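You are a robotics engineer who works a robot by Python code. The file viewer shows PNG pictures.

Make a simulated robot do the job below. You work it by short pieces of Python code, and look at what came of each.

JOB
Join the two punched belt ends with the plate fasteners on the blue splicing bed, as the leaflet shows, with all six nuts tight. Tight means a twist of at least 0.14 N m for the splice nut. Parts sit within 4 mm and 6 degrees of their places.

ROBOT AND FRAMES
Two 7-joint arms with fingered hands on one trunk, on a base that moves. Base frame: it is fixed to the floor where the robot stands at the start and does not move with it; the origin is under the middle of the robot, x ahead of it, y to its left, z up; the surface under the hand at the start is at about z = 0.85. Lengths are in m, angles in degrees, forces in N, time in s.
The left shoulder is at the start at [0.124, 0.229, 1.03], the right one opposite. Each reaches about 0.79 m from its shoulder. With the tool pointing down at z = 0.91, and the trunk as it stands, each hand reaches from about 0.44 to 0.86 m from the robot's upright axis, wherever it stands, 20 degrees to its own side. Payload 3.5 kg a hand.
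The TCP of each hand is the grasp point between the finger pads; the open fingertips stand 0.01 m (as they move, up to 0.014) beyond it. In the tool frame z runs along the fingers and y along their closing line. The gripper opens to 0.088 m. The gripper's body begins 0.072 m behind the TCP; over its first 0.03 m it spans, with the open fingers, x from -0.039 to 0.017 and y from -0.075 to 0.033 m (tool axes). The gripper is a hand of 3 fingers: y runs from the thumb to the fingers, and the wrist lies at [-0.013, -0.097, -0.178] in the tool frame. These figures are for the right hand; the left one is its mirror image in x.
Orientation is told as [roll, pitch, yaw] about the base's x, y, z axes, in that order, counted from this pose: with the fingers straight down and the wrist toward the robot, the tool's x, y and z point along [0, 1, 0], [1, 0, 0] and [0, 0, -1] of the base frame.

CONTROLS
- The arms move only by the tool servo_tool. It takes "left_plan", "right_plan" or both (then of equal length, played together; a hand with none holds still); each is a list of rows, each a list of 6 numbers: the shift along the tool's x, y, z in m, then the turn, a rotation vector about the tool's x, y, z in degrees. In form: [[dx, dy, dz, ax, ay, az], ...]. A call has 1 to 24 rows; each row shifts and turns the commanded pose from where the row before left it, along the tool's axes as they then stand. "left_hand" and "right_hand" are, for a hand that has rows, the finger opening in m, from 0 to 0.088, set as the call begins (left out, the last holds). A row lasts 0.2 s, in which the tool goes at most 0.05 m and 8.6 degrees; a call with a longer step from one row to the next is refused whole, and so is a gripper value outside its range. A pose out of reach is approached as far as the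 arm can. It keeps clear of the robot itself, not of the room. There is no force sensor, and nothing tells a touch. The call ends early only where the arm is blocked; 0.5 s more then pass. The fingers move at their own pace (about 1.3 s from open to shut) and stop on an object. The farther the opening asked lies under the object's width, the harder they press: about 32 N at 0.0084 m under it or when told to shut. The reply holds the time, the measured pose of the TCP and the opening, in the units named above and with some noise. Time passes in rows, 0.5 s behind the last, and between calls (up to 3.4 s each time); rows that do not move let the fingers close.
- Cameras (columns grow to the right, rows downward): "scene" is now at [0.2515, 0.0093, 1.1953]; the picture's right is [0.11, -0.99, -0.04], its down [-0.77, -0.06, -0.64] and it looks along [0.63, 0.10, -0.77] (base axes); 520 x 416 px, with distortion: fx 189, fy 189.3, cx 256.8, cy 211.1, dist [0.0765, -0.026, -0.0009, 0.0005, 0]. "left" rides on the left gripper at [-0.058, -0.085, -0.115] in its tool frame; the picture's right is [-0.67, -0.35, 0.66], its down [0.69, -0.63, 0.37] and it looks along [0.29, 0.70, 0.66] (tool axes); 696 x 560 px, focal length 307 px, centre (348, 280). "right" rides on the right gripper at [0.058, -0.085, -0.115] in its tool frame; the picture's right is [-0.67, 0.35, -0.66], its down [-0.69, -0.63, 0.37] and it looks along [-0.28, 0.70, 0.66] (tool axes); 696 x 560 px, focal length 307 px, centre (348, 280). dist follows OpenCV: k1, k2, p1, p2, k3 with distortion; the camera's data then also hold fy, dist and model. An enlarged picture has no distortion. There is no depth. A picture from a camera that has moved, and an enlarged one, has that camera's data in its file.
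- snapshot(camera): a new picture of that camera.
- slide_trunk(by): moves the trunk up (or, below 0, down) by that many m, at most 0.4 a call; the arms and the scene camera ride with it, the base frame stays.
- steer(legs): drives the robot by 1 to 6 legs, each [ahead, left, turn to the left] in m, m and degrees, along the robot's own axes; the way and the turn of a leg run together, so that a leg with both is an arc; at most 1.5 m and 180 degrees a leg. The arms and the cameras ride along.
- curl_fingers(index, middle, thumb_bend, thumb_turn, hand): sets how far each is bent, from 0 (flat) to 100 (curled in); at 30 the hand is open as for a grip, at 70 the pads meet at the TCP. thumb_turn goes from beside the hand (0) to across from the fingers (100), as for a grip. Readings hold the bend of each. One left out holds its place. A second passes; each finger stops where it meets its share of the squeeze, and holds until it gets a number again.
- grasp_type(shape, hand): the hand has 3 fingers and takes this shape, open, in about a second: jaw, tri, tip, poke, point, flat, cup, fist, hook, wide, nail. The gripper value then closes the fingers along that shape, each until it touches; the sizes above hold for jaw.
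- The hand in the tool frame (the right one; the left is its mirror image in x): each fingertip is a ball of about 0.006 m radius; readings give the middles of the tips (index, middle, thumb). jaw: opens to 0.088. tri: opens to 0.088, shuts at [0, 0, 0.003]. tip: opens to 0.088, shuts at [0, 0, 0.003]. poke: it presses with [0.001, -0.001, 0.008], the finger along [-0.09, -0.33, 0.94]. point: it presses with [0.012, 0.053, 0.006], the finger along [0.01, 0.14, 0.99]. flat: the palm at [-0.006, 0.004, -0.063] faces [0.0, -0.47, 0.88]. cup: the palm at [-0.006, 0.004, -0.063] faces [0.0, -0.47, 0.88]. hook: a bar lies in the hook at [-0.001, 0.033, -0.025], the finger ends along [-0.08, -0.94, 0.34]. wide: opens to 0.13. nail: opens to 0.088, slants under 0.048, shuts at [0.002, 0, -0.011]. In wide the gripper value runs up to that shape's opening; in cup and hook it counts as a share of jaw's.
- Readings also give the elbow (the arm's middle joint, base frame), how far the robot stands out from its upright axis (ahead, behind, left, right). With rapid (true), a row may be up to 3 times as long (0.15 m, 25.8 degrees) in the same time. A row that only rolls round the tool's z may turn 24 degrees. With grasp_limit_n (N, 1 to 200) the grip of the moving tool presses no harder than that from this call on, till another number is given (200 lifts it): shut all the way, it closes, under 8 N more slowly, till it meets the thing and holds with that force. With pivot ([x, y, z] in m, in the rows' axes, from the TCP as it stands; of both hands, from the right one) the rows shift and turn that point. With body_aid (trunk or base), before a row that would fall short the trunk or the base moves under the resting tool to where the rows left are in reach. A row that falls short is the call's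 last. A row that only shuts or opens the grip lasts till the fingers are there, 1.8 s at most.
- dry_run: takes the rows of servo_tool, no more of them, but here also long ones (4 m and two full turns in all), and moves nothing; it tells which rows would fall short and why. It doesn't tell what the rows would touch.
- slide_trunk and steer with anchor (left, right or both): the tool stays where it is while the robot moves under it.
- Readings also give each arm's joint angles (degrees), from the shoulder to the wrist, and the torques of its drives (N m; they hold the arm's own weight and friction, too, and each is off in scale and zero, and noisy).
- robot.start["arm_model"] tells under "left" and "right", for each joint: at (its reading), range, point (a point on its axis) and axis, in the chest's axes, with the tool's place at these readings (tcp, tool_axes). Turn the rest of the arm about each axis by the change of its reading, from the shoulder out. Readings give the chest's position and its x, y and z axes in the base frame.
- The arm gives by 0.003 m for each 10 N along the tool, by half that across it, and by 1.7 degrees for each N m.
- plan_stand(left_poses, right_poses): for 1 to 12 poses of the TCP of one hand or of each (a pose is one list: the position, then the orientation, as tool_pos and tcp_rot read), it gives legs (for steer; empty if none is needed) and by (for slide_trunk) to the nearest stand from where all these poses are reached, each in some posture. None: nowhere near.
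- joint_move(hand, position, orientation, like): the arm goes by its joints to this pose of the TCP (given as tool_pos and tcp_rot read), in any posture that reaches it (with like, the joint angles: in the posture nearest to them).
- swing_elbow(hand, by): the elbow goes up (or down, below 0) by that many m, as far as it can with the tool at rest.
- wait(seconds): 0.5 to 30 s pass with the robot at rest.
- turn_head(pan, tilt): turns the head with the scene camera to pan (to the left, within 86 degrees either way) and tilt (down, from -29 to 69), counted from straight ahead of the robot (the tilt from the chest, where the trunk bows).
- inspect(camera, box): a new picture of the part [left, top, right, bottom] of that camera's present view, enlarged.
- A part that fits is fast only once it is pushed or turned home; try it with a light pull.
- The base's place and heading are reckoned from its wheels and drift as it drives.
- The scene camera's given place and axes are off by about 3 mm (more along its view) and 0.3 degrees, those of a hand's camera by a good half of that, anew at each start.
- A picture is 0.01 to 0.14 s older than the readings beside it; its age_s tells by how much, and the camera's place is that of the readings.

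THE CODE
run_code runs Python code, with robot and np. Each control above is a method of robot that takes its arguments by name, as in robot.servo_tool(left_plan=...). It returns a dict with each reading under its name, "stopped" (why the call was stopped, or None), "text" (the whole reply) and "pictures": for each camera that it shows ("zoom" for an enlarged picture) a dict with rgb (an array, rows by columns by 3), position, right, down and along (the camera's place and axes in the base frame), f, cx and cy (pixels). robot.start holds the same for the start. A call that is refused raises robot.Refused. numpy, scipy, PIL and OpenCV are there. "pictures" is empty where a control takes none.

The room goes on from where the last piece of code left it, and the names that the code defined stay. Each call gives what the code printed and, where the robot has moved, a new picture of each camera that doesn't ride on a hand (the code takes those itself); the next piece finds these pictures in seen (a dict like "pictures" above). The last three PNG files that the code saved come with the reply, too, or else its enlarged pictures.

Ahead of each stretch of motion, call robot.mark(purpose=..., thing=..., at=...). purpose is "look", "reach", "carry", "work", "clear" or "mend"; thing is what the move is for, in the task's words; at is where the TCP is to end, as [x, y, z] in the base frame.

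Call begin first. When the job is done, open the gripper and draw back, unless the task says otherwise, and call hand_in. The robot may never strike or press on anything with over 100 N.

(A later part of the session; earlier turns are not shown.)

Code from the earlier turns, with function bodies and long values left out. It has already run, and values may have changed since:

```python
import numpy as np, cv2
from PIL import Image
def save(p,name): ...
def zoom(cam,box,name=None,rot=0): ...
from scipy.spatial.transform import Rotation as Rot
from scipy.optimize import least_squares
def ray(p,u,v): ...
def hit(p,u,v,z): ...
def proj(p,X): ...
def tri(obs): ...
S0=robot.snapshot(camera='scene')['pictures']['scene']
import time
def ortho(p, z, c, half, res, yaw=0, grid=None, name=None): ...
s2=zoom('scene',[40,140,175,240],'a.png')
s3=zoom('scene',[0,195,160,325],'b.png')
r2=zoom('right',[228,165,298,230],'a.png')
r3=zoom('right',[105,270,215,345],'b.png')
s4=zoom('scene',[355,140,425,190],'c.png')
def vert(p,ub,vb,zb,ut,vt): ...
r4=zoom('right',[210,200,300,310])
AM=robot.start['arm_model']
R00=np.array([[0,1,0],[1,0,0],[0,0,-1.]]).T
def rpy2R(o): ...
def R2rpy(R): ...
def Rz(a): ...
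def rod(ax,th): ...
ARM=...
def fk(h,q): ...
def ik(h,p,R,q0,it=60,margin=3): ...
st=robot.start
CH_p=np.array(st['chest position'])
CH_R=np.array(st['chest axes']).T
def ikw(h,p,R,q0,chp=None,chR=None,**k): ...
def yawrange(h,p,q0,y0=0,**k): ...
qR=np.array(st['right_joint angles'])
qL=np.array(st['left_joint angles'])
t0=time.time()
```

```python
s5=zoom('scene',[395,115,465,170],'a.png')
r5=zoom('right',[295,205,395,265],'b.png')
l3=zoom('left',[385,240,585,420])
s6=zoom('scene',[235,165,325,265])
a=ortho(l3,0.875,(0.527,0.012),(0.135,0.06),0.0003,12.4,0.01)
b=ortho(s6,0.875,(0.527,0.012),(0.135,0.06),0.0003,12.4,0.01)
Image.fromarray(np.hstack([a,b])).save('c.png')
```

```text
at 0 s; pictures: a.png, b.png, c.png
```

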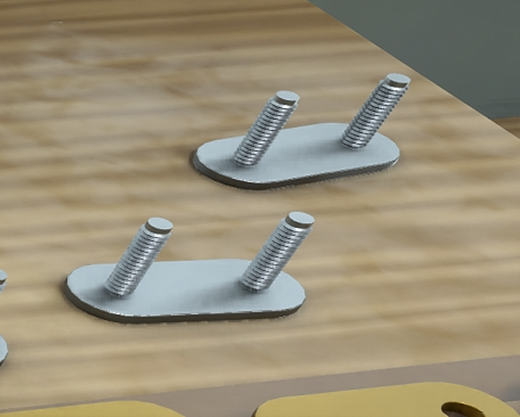

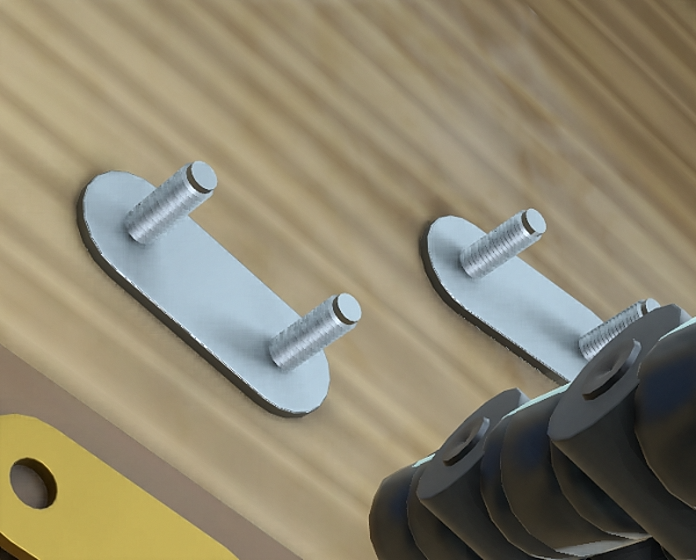

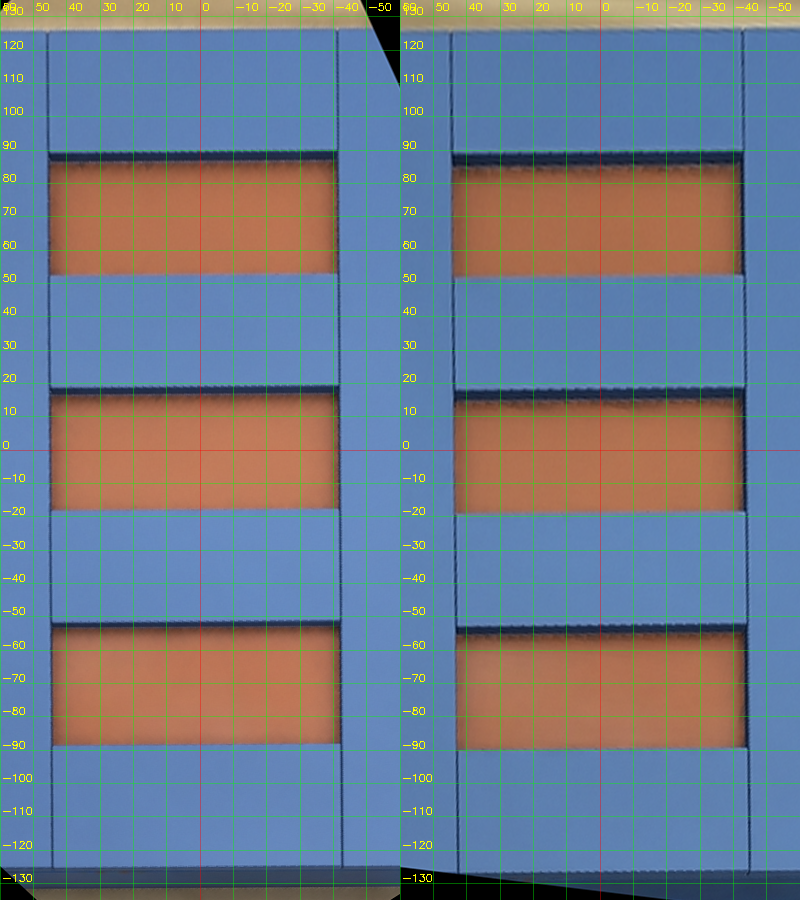

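```python
BED=np.array([0.527,0.0135]);BY=12.8
def T2B(u,v,z=0): 
    a=np.radians(BY);return np.array([BED[0]+u*np.cos(a)-v*np.sin(a),BED[1]+u*np.sin(a)+v*np.cos(a),z])
def B2T(p):
    a=np.radians(BY);d=np.array(p[:2])-BED;return np.array([d[0]*np.cos(a)+d[1]*np.sin(a),-d[0]*np.sin(a)+d[1]*np.cos(a)])
def pair(a,b):
    c=(a+b)/2;d=a-b;return c,np.degrees(np.arctan2(d[1],d[0])),np.linalg.norm(d)
PL=[]
for nm,(p,a,b) in dict(p1r=(r2,(305,113),(541,297)),p1s=(s4,(141,125),(281,111)),p2r=(r5,(203,176),(349,307)),p2s=(s5,(159,224),(300,217)),p3s=(s5,(287,96),(398,79)),p3r=(r5,(534,221),(652,308))).items():
    c,y,d=pair(hit(p,*a,0.882),hit(p,*b,0.882));print(nm,c,y,d,B2T(c))
print('robot',B2T([0,0]))
CH0_p=CH_p-np.array([0.0022,0,0]);CH0_R=CH_R.copy()
def chest_at(u,v,hd):
    R=Rz(BY+hd);return T2B(u,v)+R@CH0_p,R@CH0_R
def feas(h,p,R,stand,q0=None):
    chp,chR=chest_at(*stand)
    best=None
    for q in ([q0] if q0 is not None else [qR if h=='right' else qL]):
        q,e=ikw(h,p,R,q,chp,chR,it=80,margin=4)
    return e,q
plates=[([0.741,-0.262,0.872],102.6),([0.786,-0.376,0.872],97),([0.886,-0.455,0.872],107)]
for stand in [(-0.5,-0.15,0),(-0.5,-0.25,0),(-0.5,-0.15,15),(-0.5,-0.25,15),(-0.5,-0.3,25),(-0.47,-0.25,15),(-0.47,-0.2,0),(-0.5,-0.2,-12.8)]:
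    o=[]
    for p,y in plates: o.append((round(feas('right',p,rpy2R([0,0,y]),stand)[0]*1000),round(feas('right',p,rpy2R([0,0,y-180]),stand)[0]*1000),round(feas('right',p,rpy2R([0,0,y-90]),stand)[0]*1000)))
    for u in (-0.07,0.07): o.append([round(feas('right',T2B(u,0,0.895),rpy2R([0,0,BY+k]),stand)[0]*1000) for k in (90,-90,0)])
    print(stand,o)
```

```text
p1r [ 0.742  -0.2617  0.882 ] 102.89355094012744 0.05027838223627004 [ 0.1487 -0.316 ]
p1s [ 0.7362 -0.2609  0.882 ] 102.67301318523803 0.05009724837336347 [ 0.1432 -0.3139]
p2r [ 0.7864 -0.3787  0.882 ] 97.81243914020082 0.05034060804786266 [ 0.1661 -0.4399]
p2s [ 0.7802 -0.3767  0.882 ] 97.95327085753158 0.05020710347849729 [ 0.1604 -0.4366]
p3s [ 0.8797 -0.4576  0.882 ] 107.94048678621094 0.0495245423389637 [ 0.2396 -0.5375]
p3r [ 0.8876 -0.4593  0.882 ] 109.31354209261733 0.049925516451220134 [ 0.2469 -0.541 ]
robot [-0.5169  0.1036]
(-0.5, -0.15, 0) [(0, 0, 0), (0, 0, 0), (73, 10, 0), [0, 111, 0], [0, 67, 0]]
(-0.5, -0.25, 0) [(0, 10, 0), (0, 0, 0), (51, 9, 0), [0, 126, 0], [7, 179, 0]]
(-0.5, -0.15, 15) [(0, 11, 0), (0, 0, 0), (49, 0, 0), [0, 113, 0], [0, 84, 0]]
(-0.5, -0.25, 15) [(0, 16, 0), (0, 11, 0), (18, 0, 0), [0, 138, 0], [0, 91, 0]]
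(-0.5, -0.3, 25) [(0, 38, 0), (0, 36, 0), (0, 0, 0), [0, 149, 0], [0, 100, 0]]
(-0.47, -0.25, 15) [(0, 27, 0), (0, 24, 0), (0, 0, 0), [0, 145, 0], [0, 98, 0]]
(-0.47, -0.2, 0) [(0, 0, 0), (0, 0, 0), (38, 0, 0), [0, 129, 0], [0, 85, 0]]
(-0.5, -0.2, -12.8) [(0, 17, 0), (9, 10, 0), (94, 51, 0), [0, 111, 0], [30, 112, 9]]
at 0 s; pictures: none, as the robot has not moved
```

```python
poses=[[*p,0,0,y] for p,y in plates]+[[0.886,-0.455,0.92,0,0,107]]+[[*T2B(u,0,0.895),0,0,BY+90] for u in (-0.07,0.07)]
poses=[[float(x) for x in p] for p in poses]
r=robot.plan_stand(right_poses=poses);print(r['text'])
for nm,p,pts in (('far',s2,[(126,221),(248,208),(368,196),(44,258),(418,218),(474,54),(175,83)]),('near',s3,[(33,296),(175,279),(314,262),(373,301),(456,45),(132,80)])):
    P=np.array([hit(p,*x,0.889) for x in pts]);print(nm);print(np.array([B2T(x) for x in P]));print(np.linalg.norm(P[0]-P[2]))
print(vert(s2,426,232,0.879,418,218),vert(s3,380,308,0.879,373,301))
print('bars',[B2T(hit(s2,*x,0.879)) for x in [(124,266),(168,262),(322,245),(361,241)]])
print('bar ends',[B2T(hit(s3,*x,0.852)) for x in [(78,373),(118,369),(290,347),(331,341)]])
print('table left edge',[B2T(hit(s2,*x,0.852)) for x in [(225,0),(146,98),(46,226)]])
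```

```text
legs: [[0.225, -0.375, 0.0], [0.0, 0.0, 60.0]]
by: 0.1
far
[[0.1016 0.4555]
 [0.102  0.3859]
 [0.1016 0.3163]
 [0.0769 0.4888]
 [0.0776 0.2813]
 [0.245  0.2825]
 [0.2448 0.4896]]
0.13923613616472033
near
[[-0.1166  0.455 ]
 [-0.1166  0.3854]
 [-0.1164  0.3163]
 [-0.1409  0.2781]
 [ 0.0271  0.2817]
 [ 0.0269  0.4892]]
0.1387278216967549
(array([0.539 , 0.3043, 0.879 ]), array([0.5394, 0.304 , 0.8901])) (array([0.3276, 0.2558, 0.879 ]), array([0.3286, 0.2555, 0.8865]))
bars [array([0.0743, 0.4511]), array([0.0737, 0.4263]), array([0.0744, 0.3399]), array([0.0743, 0.3177])]
bar ends [array([-0.1446,  0.4494]), array([-0.1452,  0.4289]), array([-0.1449,  0.3412]), array([-0.1444,  0.3202])]
table left edge [array([0.4347, 0.5539]), array([0.2897, 0.5562]), array([0.1497, 0.5562])]
at 0 s; pictures: scene
```

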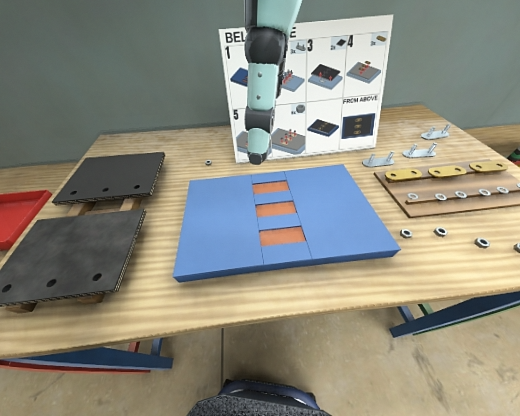

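```python
from scipy.spatial.transform import Slerp
LAST=dict(robot.start)
def brief(r,hs=('left','right')):
    s='t=%.1f stopped=%s'%(r['clock'],r['stopped'])
    for h in hs:
        s+='\n %s pos %s rot %s gap %s bend %s q %s'%(h,r[h+'_tool_pos'],r[h+'_tcp_rot'],r[h+'_finger_gap'],r[h+'_bend'],r[h+'_joint angles'])
    print(s)
def pose(h,r=None):
    r=r or LAST; return np.array(r[h+'_tool_pos'],float),rpy2R(r[h+'_tcp_rot'])
def upd(r):
    global LAST
    LAST=r;return r
def leg_to(x,y,hd):
    x0,y0,h0=LAST['robot x, y, heading'];d=Rz(-h0)[:2,:2]@np.array([x-x0,y-y0]);th=np.radians(hd-h0)
    V=np.eye(2) if abs(th)<1e-6 else np.array([[np.sin(th),-(1-np.cos(th))],[1-np.cos(th),np.sin(th)]])/th
    v=np.linalg.solve(V,d);return [float(v[0]),float(v[1]),float(hd-h0)]
tg=T2B(-0.49,-0.30);lg=leg_to(tg[0],tg[1],BY+25);print(tg,lg)
robot.mark(purpose='reach',thing='stud plates',at=[0.74,-0.262,0.93])
r=upd(robot.steer(legs=[lg]));print(r['text'])
```

```text
[ 0.1156 -0.3876  0.    ] [-0.019017033788090217, -0.411095330752522, 37.699999999999996]
clock: 3.0
left_tool_pos: [0.4213, -0.1239, 1.1305]
left_tcp_rot: [0.2, 0.1, 37.7]
left_finger_gap: 0.0877
left_shape: jaw
left_bend: [30.0, 30.0, 30.0, 97.0]
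left_fingertips: [[-0.0054, 0.0494, 0.0017], [0.0084, 0.0498, 0.0035], [0.0002, -0.0499, 0.0011]]
left_joint angles: [161.7, 56.7, -82.7, 109.8, 146.4, -113.0, 124.5]
left_joint torques: [7.22, 2.0, 3.11, -3.84, -0.25, -0.16, -0.09]
left_elbow: [0.1403, 0.0409, 1.2715]
right_tool_pos: [0.69, -0.3974, 1.1042]
right_tcp_rot: [0.2, 0.2, 37.6]
right_finger_gap: 0.0877
right_shape: jaw
right_bend: [30.0, 30.0, 30.0, 97.0]
right_fingertips: [[0.005, 0.0486, 0.0015], [-0.008, 0.0496, 0.0033], [-0.0002, -0.0496, 0.0011]]
right_joint angles: [82.8, 109.6, -17.3, 111.2, 142.0, -114.6, 73.9]
right_joint torques: [6.68, 4.58, 5.56, -1.74, -0.13, 0.1, 0.03]
right_elbow: [0.5592, -0.6936, 1.1156]
trunk travel left (down, up): [-0.1, 0.355]
robot x, y, heading: [0.1133, -0.3886, 37.7]
stands out: [0.514, 0.25, 0.372, 0.587]
chest position: [0.1707, -0.3452, 1.0081]
chest axes: [[0.7483, 0.5771, -0.3271], [-0.6102, 0.7922, 0.0019], [0.2602, 0.1982, 0.945]]
head pan, tilt: [6.9, 31.2]
at 3 s; pictures: scene
```

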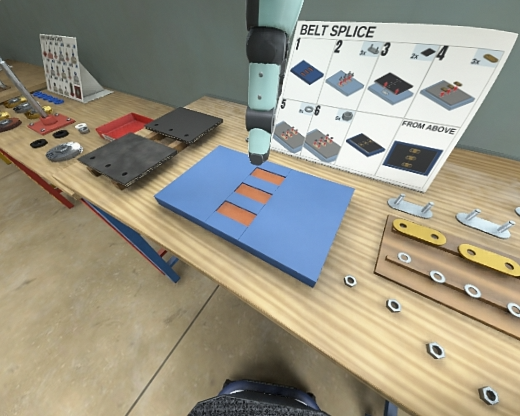

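```python
r=robot.snapshot(camera='right');R1=r['pictures']['right'];print(r.keys());save(R1,'a.png')
L1=robot.snapshot(camera='left')['pictures']['left'];save(L1,'b.png')
for i in range(4):
    p=robot.snapshot(camera='right')['pictures']['right'];print(p['position'],p['along'],p['age_s'])
S1=seen['scene']
s7=zoom('scene',[370,180,520,416],'c.png')
```

```text
dict_keys(['stopped', 'text', 'taken', 'pictures'])
[ 0.5869 -0.4027  1.2205] [ 0.7215  0.1974 -0.6637] 0.016
[ 0.5869 -0.4027  1.2205] [ 0.7215  0.1974 -0.6637] 0.016
[ 0.5869 -0.4027  1.2205] [ 0.7215  0.1974 -0.6637] 0.016
[ 0.5869 -0.4027  1.2205] [ 0.7215  0.1974 -0.6637] 0.016
at 3 s; pictures: a.png, b.png, c.png
```

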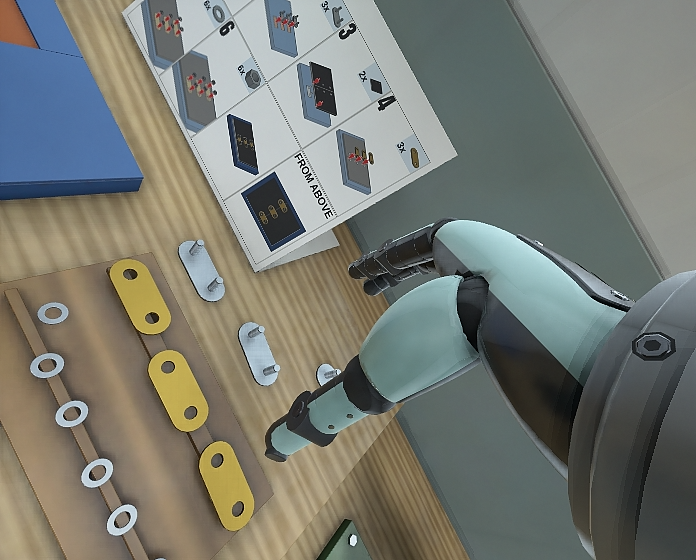

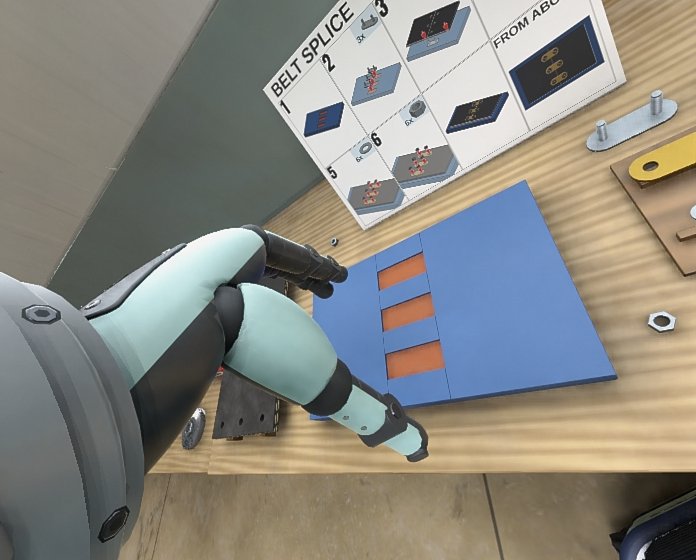

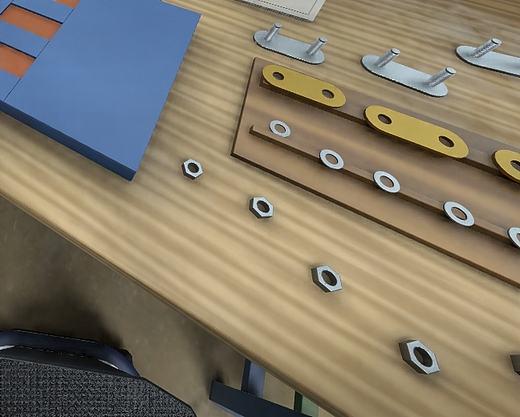

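```python
from scipy.ndimage import map_coordinates, gaussian_filter1d
FULL={}
def snap(cam):
    p=robot.snapshot(camera=cam)['pictures'][cam];p['cam']=cam;p['rid']=(cam,LAST['clock']);p['stand']=STAND;FULL[cam]=p;return p
STAND=1
CAL={c:np.zeros(6) for c in ('scene','left','right')}   # mount errors in camera axes: shift, rotvec
def camR(p):
    M=np.array([p['right'],p['down'],p['along']]).T;U,_,Vt=np.linalg.svd(M);return U@Vt
def corr(p):
    q=dict(p);raw=p.get('raw',p);R=camR(raw);c=CAL[p['cam']]
    q['raw']=raw;q['position']=np.array(raw['position'])+R@c[:3];R2=R@Rot.from_rotvec(c[3:]).as_matrix()
    q['right'],q['down'],q['along']=R2.T;return q
def look(cam,X,rad=0.0,name=None):
    f=FULL.get(cam)
    if f is None or f['rid'][1]!=LAST['clock']: f=snap(cam)
    fc=corr(f);X=np.asarray(X,float);H,W=f['rgb'].shape[:2]
    if (X-fc['position'])@fc['along']<0.02: return None
    c=proj(fc,X)
    if not(0<=c[0]<W and 0<=c[1]<H): return None
    pts=proj(fc,X+rad*np.array([[1,0,0],[-1,0,0],[0,1,0],[0,-1,0],[.7,.7,0],[-.7,.7,0],[.7,-.7,0],[-.7,-.7,0]]))
    hw=max(np.abs(pts[:,0]-c[0]).max(),W/12);hh=max(np.abs(pts[:,1]-c[1]).max(),H/12)
    hw=min(max(hw,hh*W/H),W/2);hh=hw*H/W
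    x0=np.clip(c[0]-hw,0,W-2*hw);y0=np.clip(c[1]-hh,0,H-2*hh)
    p=robot.inspect(camera=cam,box=[int(x0),int(y0),int(x0+2*hw),int(y0+2*hh)])['pictures']['zoom']
    p['cam']=cam;p['rid']=f['rid'];p['stand']=STAND
    if name: save(p,name)
    return corr(p)
def edges(p,P,N,w,thr=14,win=None):
    # from the face side (-w) outward along N: offset of first strong colour step
    ts=np.linspace(-(win or w),w,61);X=P[:,None,:]+ts[None,:,None]*N[:,None,:];uv=proj(p,X)
    im=p['rgb'].astype(np.float32);H,W=im.shape[:2]
    ok=((uv[...,0]>1)&(uv[...,0]<W-2)&(uv[...,1]>1)&(uv[...,1]<H-2)).all(1)
    pr=np.stack([map_coordinates(im[...,k],[uv[...,1],uv[...,0]],order=1,mode='nearest') for k in range(3)],-1)
    out=np.full(len(P),np.nan)
    for i in range(len(P)):
        if not ok[i]:continue
        ppx=np.linalg.norm(uv[i,-1]-uv[i,0])/60
        sg=np.clip(0.9/ppx,0.6,6)
        g=np.linalg.norm(gaussian_filter1d(pr[i],sg,axis=0,order=1,mode='nearest'),axis=1)/ppx*3
        t=max(thr,0.35*g.max())
        for j in range(1,60):
            if g[j]>=t and g[j]>=g[j-1] and g[j]>g[j+1]:
                d=0.5*(g[j-1]-g[j+1])/(g[j-1]-2*g[j]+g[j+1]);out[i]=ts[j]+d*(ts[1]-ts[0]);break
    return out
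def sh_circle(r,hole=False,n=48,c=(0,0)):
    a=np.linspace(0,2*np.pi,n,endpoint=False);D=np.c_[np.cos(a),np.sin(a)];return r*D+np.array(c),(-D if hole else D)
def sh_rect(hx,hy,hole=False,step=0.002,m=0.002,c=(0,0)):
    P=[];N=[]
    for s in (-1,1):
        for t in np.arange(-hy+m,hy-m+1e-9,step):P.append([s*hx,t]);N.append([s,0])
        for t in np.arange(-hx+m,hx-m+1e-9,step):P.append([t,s*hy]);N.append([0,s])
    return np.array(P)+np.array(c),np.array(N)*(-1. if hole else 1.)
def sh_hex(af=0.017):
    P=[];N=[]
    for k in range(6):
        n=np.array([np.cos(k*np.pi/3),np.sin(k*np.pi/3)]);t=np.array([-n[1],n[0]])
        for s in np.linspace(-0.0038,0.0038,8):P.append(n*af/2+t*s);N.append(n)
    return np.array(P),np.array(N)
def sh_slot(hl=0.025,r=0.017):
    P=[];N=[]
    for s in (-1,1):
        for t in np.arange(-hl,hl,0.002):P.append([s*r,t]);N.append([s,0])
        for a in np.linspace(0,np.pi,20):
            n=np.array([np.cos(a),s*np.sin(a)]);P.append(n*r+[0,s*hl]);N.append(n)
    return np.array(P),np.array(N,float)
def cat(*s): return np.vstack([x[0] for x in s]),np.vstack([x[1] for x in s])
DBG=[]
def fit(p,shape,c,yaw=0,ws=(0.002,0.0012,0.0007),rot=False,grow=False,search=0,thr=14,dbg=True):
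    P2,N2=shape;c=np.array(c,float);g=0.
    def place(c,yaw):
        R=Rz(yaw);return np.c_[P2,np.zeros(len(P2))]@R.T+c,np.c_[N2,np.zeros(len(P2))]@R.T
    if search:
        im=cv2.GaussianBlur(p['rgb'].astype(np.float32),(0,0),1.0);best=(-1,c,yaw)
        yl=[yaw] if not hasattr(rot,'__len__') else [yaw+y for y in rot]
        gr=np.arange(-search,search+1e-9,0.0004);G=np.array([[a,b,0] for a in gr for b in gr])
        for y in yl:
            P,N=place(c,y);k=max(1,len(P)//80);P=P[::k];N=N[::k]
            def sm(X):
                uv=proj(p,X[None]+G[:,None]).astype(np.float32);return cv2.remap(im,uv[...,0],uv[...,1],cv2.INTER_LINEAR,borderMode=cv2.BORDER_REPLICATE)
            A=sm(P-0.0005*N);B=sm(P+0.0005*N);med=np.median(A,axis=1,keepdims=True)
            sc=(np.minimum(np.linalg.norm(B-med,axis=2),60)-np.minimum(np.linalg.norm(A-med,axis=2),60)).mean(1)
            j=sc.argmax()
            if sc[j]>best[0]:best=(sc[j],c+G[j],y)
        _,c,yaw=best
    for w in ws:
        P,N=place(c,yaw);P=P+g*N;d=edges(p,P,N,w,thr);ok=~np.isnan(d)
        if ok.sum()<6: return None
        cols=[N[:,0],N[:,1]]
        if rot is not False: cols.append(np.cross(P-c,N)[:,2])
        if grow: cols.append(np.ones(len(P)))
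        A=np.array(cols).T[ok];dd=d[ok]
        x=least_squares(lambda x:np.r_[A@x-dd,1e-2*x[:2]],np.zeros(A.shape[1]),loss='cauchy',f_scale=w/8,x_scale=1e-3,xtol=1e-12,ftol=1e-12,gtol=1e-15).x
        c[:2]+=x[:2]
        if rot is not False: yaw+=np.degrees(x[2])
        if grow: g+=x[-1]
    res=A@x-dd;inl=np.abs(res)<0.00025
    if dbg:
        ext=np.abs(P2).max()*1.25+0.002;rs=2*ext/260;im=ortho(p,c[2],c[:2],ext,rs,0).copy()
        Pm,Nm=place(c,yaw)
        for X in Pm+g*Nm: cv2.circle(im,(int(round((ext-(X[1]-c[1]))/rs-.5)),int(round((ext-(X[0]-c[0]))/rs-.5))),1,(255,0,0),-1)
        DBG.append(im[:260,:260])
    return dict(c=c,yaw=yaw,g=g,q=inl.sum()/len(P),rms=float(np.sqrt(np.mean(res[inl]**2))) if inl.any() else 1)
def show(name='dbg.png',n=5):
    global DBG
    if not DBG:return
    L=[cv2.resize(x,(260,260)) for x in DBG];n=min(n,len(L))
    while len(L)%n:L.append(np.zeros_like(L[0]))
    Image.fromarray(np.vstack([np.hstack(L[i:i+n]) for i in range(0,len(L),n)])).save(name);DBG=[]
OBS=[]
def addobs(nm,p,X,sig=0.00012):
    raw=p.get('raw',p);uv=proj(p,X);o,d=ray(raw,*uv)
    OBS.append(dict(nm=nm,cam=p['cam'],rid=p['rid'],stand=p['stand'],o=o,R=camR(raw),d=camR(raw).T@d,X=np.array(X),sig=sig))
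def pf(nm,f): print(nm,None if f is None else '%s yaw %.2f g %.2f q %.2f rms %.2f'%(f['c'],f['yaw'],f['g']*1e3,f['q'],f['rms']*1e3))
POCK=sh_rect(0.0185,0.0435,hole=True);TIP=sh_circle(0.004);WASH=cat(sh_circle(0.01),sh_circle(0.00525,True,32));NUT=sh_hex()
TOPP=cat(sh_slot(),sh_circle(0.006,True,24,(0,0.025)),sh_circle(0.006,True,24,(0,-0.025)))
for cam in ('scene','left'):
    for k,u in enumerate((-0.07,0,0.07)):
        X=T2B(u,0,0.877);p=look(cam,X,0.06);f=fit(p,POCK,X,BY,rot=[-1,0,1],search=0.012,ws=(0.001,0.0007));pf((cam,k),f)
for cam in ('scene','left','right'):
    X=[0.742,-0.2617,0.855];p=look(cam,X,0.06);f=fit(p,sh_slot(),X,12.8,rot=[-1,0,1],search=0.012,ws=(0.001,0.0007));pf((cam,'p1'),f)
show()
```

```text
('scene', 0) [ 0.4559 -0.0016  0.877 ] yaw 12.81 g 0.00 q 0.92 rms 0.11
('scene', 1) [0.5245 0.0139 0.877 ] yaw 12.84 g 0.00 q 0.93 rms 0.11
('scene', 2) [0.5933 0.0296 0.877 ] yaw 12.78 g 0.00 q 0.83 rms 0.11
('left', 0) [0.4546 0.0041 0.877 ] yaw 12.52 g 0.00 q 0.81 rms 0.09
('left', 1) [0.5231 0.0192 0.877 ] yaw 12.52 g 0.00 q 0.83 rms 0.10
('left', 2) [0.5915 0.0344 0.877 ] yaw 12.53 g 0.00 q 0.70 rms 0.10
('scene', 'p1') [ 0.7353 -0.2624  0.855 ] yaw 12.44 g 0.00 q 0.50 rms 0.13
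('left', 'p1') [ 0.7337 -0.2572  0.855 ] yaw 12.27 g 0.00 q 0.30 rms 0.09
('right', 'p1') [ 0.7387 -0.2593  0.855 ] yaw 12.65 g 0.00 q 0.47 rms 0.08
at 3 s; pictures: dbg.png
```

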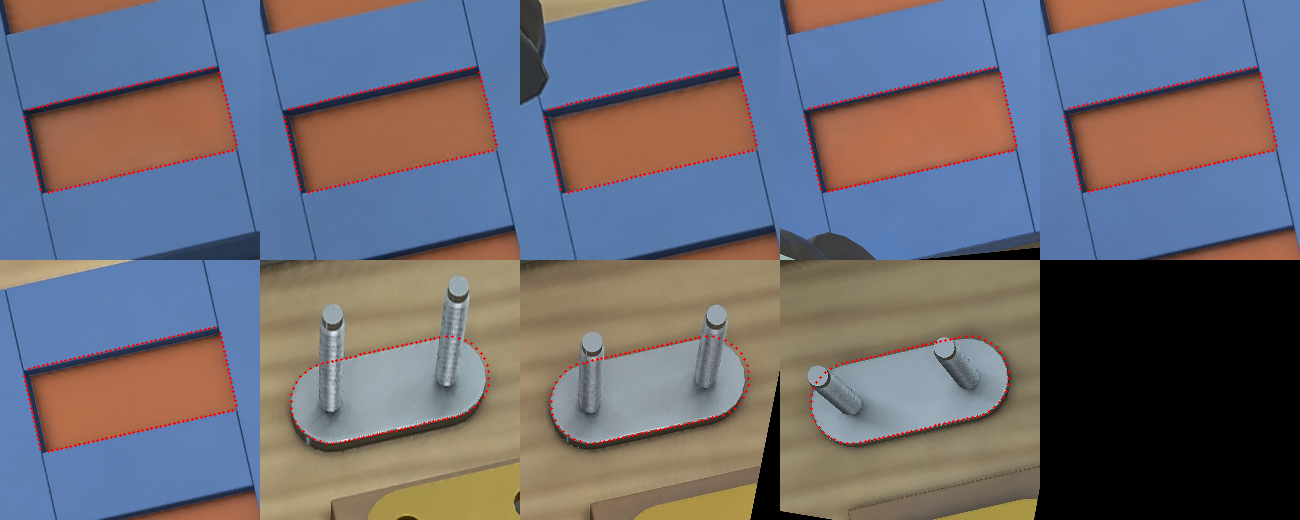

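```python
c=T2B(0.05,-0.42)
a=ortho(corr(FULL['right']),0.865,c,(0.24,0.22),0.0006,BY,0.05)
b=ortho(corr(FULL['scene']),0.865,c,(0.24,0.22),0.0006,BY,0.05)
Image.fromarray(np.hstack([a,b])).save('a.png')
```

```text
at 3 s; pictures: a.png
```

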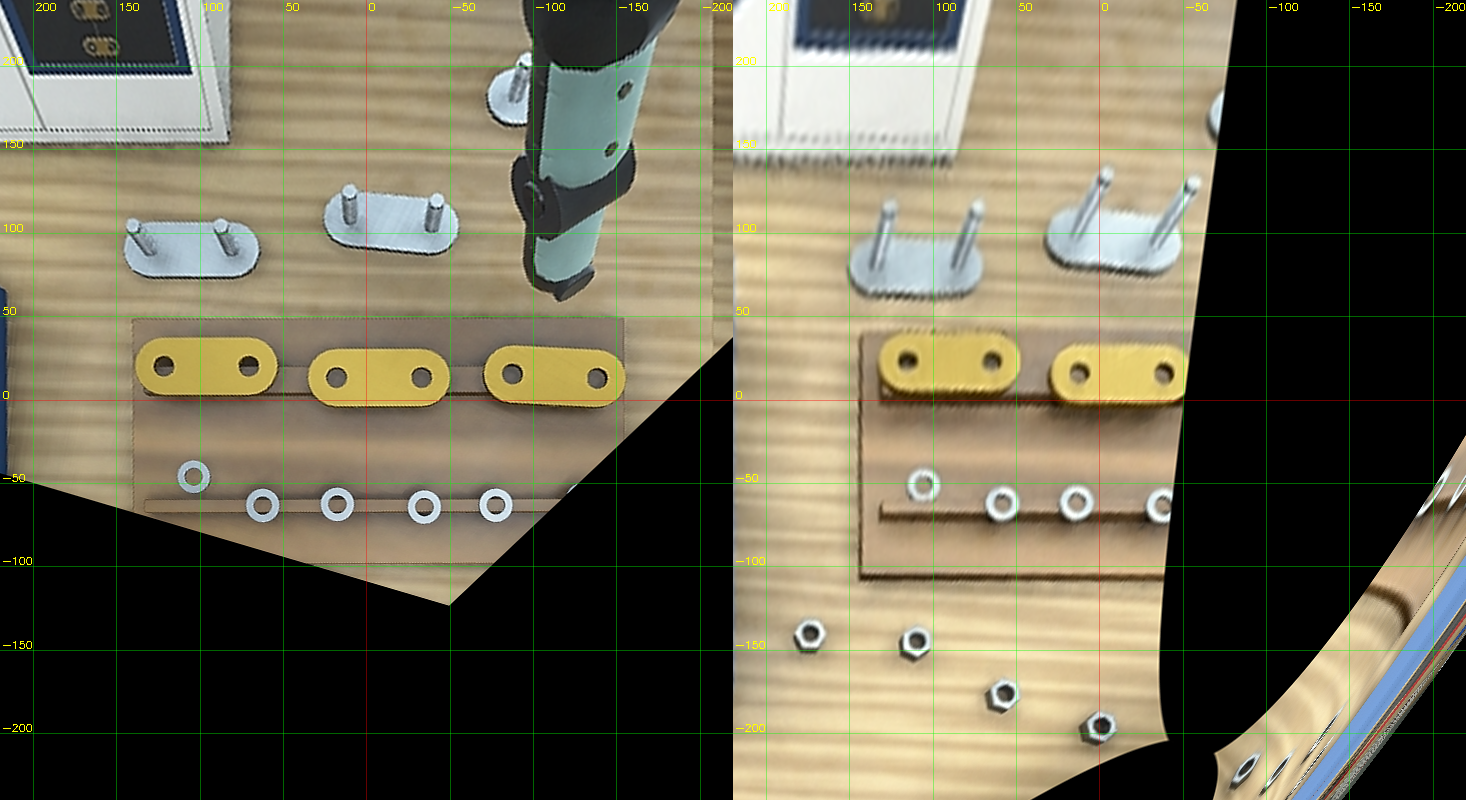

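```python
FEAT={}
def setf(nm,X,shape,yaw=BY,rot=False,rad=0.015): FEAT[nm]=dict(X=np.array(X,float),shape=shape,yaw=yaw,rot=rot,rad=rad)
for k,u in enumerate((-0.07,0,0.07)): setf('k%d'%k,T2B(u,0.002,0.877)-[0.002,0,0],POCK,BY,[0],0.055)
for k,(c,y) in enumerate([([0.738,-0.260,0.882],102.7),([0.783,-0.377,0.882],97.9),([0.884,-0.458,0.882],108.6)]):
    d=Rz(y)@[0.025,0,0];setf('p%da'%k,np.array(c)+d,TIP);setf('p%db'%k,np.array(c)-d,TIP)
for k,(u,v,z) in enumerate([(0.003,-0.315,0.860),(-0.014,-0.359,0.870),(-0.013,-0.404,0.870),(-0.014,-0.455,0.870),(-0.014,-0.498,0.870),(-0.014,-0.548,0.870)]): setf('w%d'%k,T2B(u,v,z),WASH)
for k,(u,v,y) in enumerate([(0.069,-0.325,0),(0.062,-0.428,0),(0.063,-0.531,-2.5)]): setf('t%d'%k,T2B(u,v,0.871),TOPP,BY+y,[0],0.05)
for k,(u,v,y) in enumerate([(-0.088,-0.246,0),(-0.092,-0.310,25),(-0.124,-0.362,20),(-0.144,-0.419,0)]): setf('n%d'%k,T2B(u,v,0.860),NUT,BY+y,list(range(-30,30,5)))
def observe(cam,names,search=0.003,qmin=0.55,p=None,verbose=True,add=True):
    out={}
    for nm in names:
        F=FEAT[nm];pp=p if p is not None else look(cam,F['X'],F['rad']+search)
        if pp is None: continue
        f=fit(pp,F['shape'],F['X'],F['yaw'],rot=F['rot'],search=search,ws=(0.001,0.0007))
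        if verbose: pf((cam,nm),f)
        if f and f['q']>=qmin:
            if add: addobs(nm,pp,f['c'])
            out[nm]=f
            if F['rot'] is not False and add: F['yaw']=f['yaw'];F['rot']=[0]
    return out
for cam in ('scene','left','right'): observe(cam,[n for n in FEAT],search=0.007)
show(n=8)
```

```text
('scene', 'k0') [ 0.4557 -0.0017  0.877 ] yaw 12.79 g 0.00 q 0.96 rms 0.09
('scene', 'k1') [0.5245 0.014  0.877 ] yaw 12.80 g 0.00 q 0.86 rms 0.09
('scene', 'k2') [0.5934 0.0297 0.877 ] yaw 12.79 g 0.00 q 0.87 rms 0.12
('scene', 'p0a') [ 0.7305 -0.2376  0.882 ] yaw 12.80 g 0.00 q 0.98 rms 0.09
('scene', 'p0b') [ 0.7413 -0.2862  0.882 ] yaw 12.80 g 0.00 q 0.98 rms 0.11
('scene', 'p1a') [ 0.7761 -0.3531  0.882 ] yaw 12.80 g 0.00 q 0.98 rms 0.08
('scene', 'p1b') [ 0.7822 -0.4026  0.882 ] yaw 12.80 g 0.00 q 1.00 rms 0.09
('scene', 'w0') [ 0.5995 -0.2952  0.86  ] yaw 12.80 g 0.00 q 0.76 rms 0.13
('scene', 'w1') [ 0.5906 -0.3411  0.87  ] yaw 12.80 g 0.00 q 0.79 rms 0.14
('scene', 'w2') [ 0.6011 -0.3835  0.87  ] yaw 12.80 g 0.00 q 0.79 rms 0.13
('scene', 'w3') [ 0.6106 -0.434   0.87  ] yaw 12.80 g 0.00 q 0.71 rms 0.12
('scene', 't0') [ 0.6645 -0.292   0.871 ] yaw 12.81 g 0.00 q 0.60 rms 0.13
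('scene', 't1') [ 0.6802 -0.3921  0.871 ] yaw 12.86 g 0.00 q 0.58 rms 0.13
('scene', 'n0') [ 0.4966 -0.2484  0.86  ] yaw 11.88 g 0.00 q 0.50 rms 0.07
('scene', 'n1') [ 0.5068 -0.312   0.86  ] yaw 46.23 g 0.00 q 0.50 rms 0.11
('scene', 'n2') [ 0.4874 -0.3713  0.86  ] yaw 54.64 g 0.00 q 0.48 rms 0.08
('scene', 'n3') [ 0.481  -0.4328  0.86  ] yaw -4.93 g 0.00 q 0.48 rms 0.08
('left', 'k0') [0.4546 0.004  0.877 ] yaw 12.53 g 0.00 q 0.83 rms 0.09
('left', 'k1') [0.5231 0.0192 0.877 ] yaw 12.52 g 0.00 q 0.84 rms 0.10
('left', 'k2') [0.5916 0.0344 0.877 ] yaw 12.53 g 0.00 q 0.74 rms 0.09
('left', 'p0a') [ 0.7285 -0.232   0.882 ] yaw 12.80 g 0.00 q 1.00 rms 0.07
('left', 'p0b') [ 0.7391 -0.2805  0.882 ] yaw 12.80 g 0.00 q 1.00 rms 0.07
('left', 't0') [ 0.6623 -0.2866  0.871 ] yaw 12.20 g 0.00 q 0.32 rms 0.12
('left', 'n0') [ 0.4953 -0.2418  0.86  ] yaw 11.32 g 0.00 q 0.44 rms 0.06
('right', 'k2') [0.5943 0.024  0.877 ] yaw 12.93 g 0.00 q 0.22 rms 0.09
('right', 'p0a') [ 0.733  -0.2342  0.882 ] yaw 12.80 g 0.00 q 1.00 rms 0.04
('right', 'p0b') [ 0.744  -0.2832  0.882 ] yaw 12.80 g 0.00 q 0.96 rms 0.05
('right', 'p1a') [ 0.7793 -0.3506  0.882 ] yaw 12.80 g 0.00 q 0.98 rms 0.05
('right', 'p1b') [ 0.7854 -0.4005  0.882 ] yaw 12.80 g 0.00 q 1.00 rms 0.05
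('right', 'p2a') [ 0.8752 -0.4331  0.882 ] yaw 12.80 g 0.00 q 0.73 rms 0.07
('right', 'p2b') [ 0.8931 -0.4868  0.882 ] yaw 12.80 g 0.00 q 0.19 rms 0.11
('right', 'w0') [ 0.6014 -0.293   0.86  ] yaw 12.80 g 0.00 q 0.78 rms 0.14
('right', 'w1') [ 0.5933 -0.3394  0.87  ] yaw 12.80 g 0.00 q 0.81 rms 0.14
('right', 'w2') [ 0.6037 -0.3824  0.87  ] yaw 12.80 g 0.00 q 0.75 rms 0.13
('right', 'w3') [ 0.6137 -0.4328  0.87  ] yaw 12.80 g 0.00 q 0.65 rms 0.12
('right', 'w4') [ 0.6241 -0.4739  0.87  ] yaw 12.80 g 0.00 q 0.74 rms 0.14
('right', 't0') [ 0.6662 -0.2891  0.871 ] yaw 13.19 g 0.00 q 0.68 rms 0.13
('right', 't1') [ 0.6821 -0.39    0.871 ] yaw 12.85 g 0.00 q 0.56 rms 0.11
('right', 't2') [ 0.7061 -0.491   0.871 ] yaw 9.84 g 0.00 q 0.57 rms 0.11
at 3 s; pictures: none, as the robot has not moved
```

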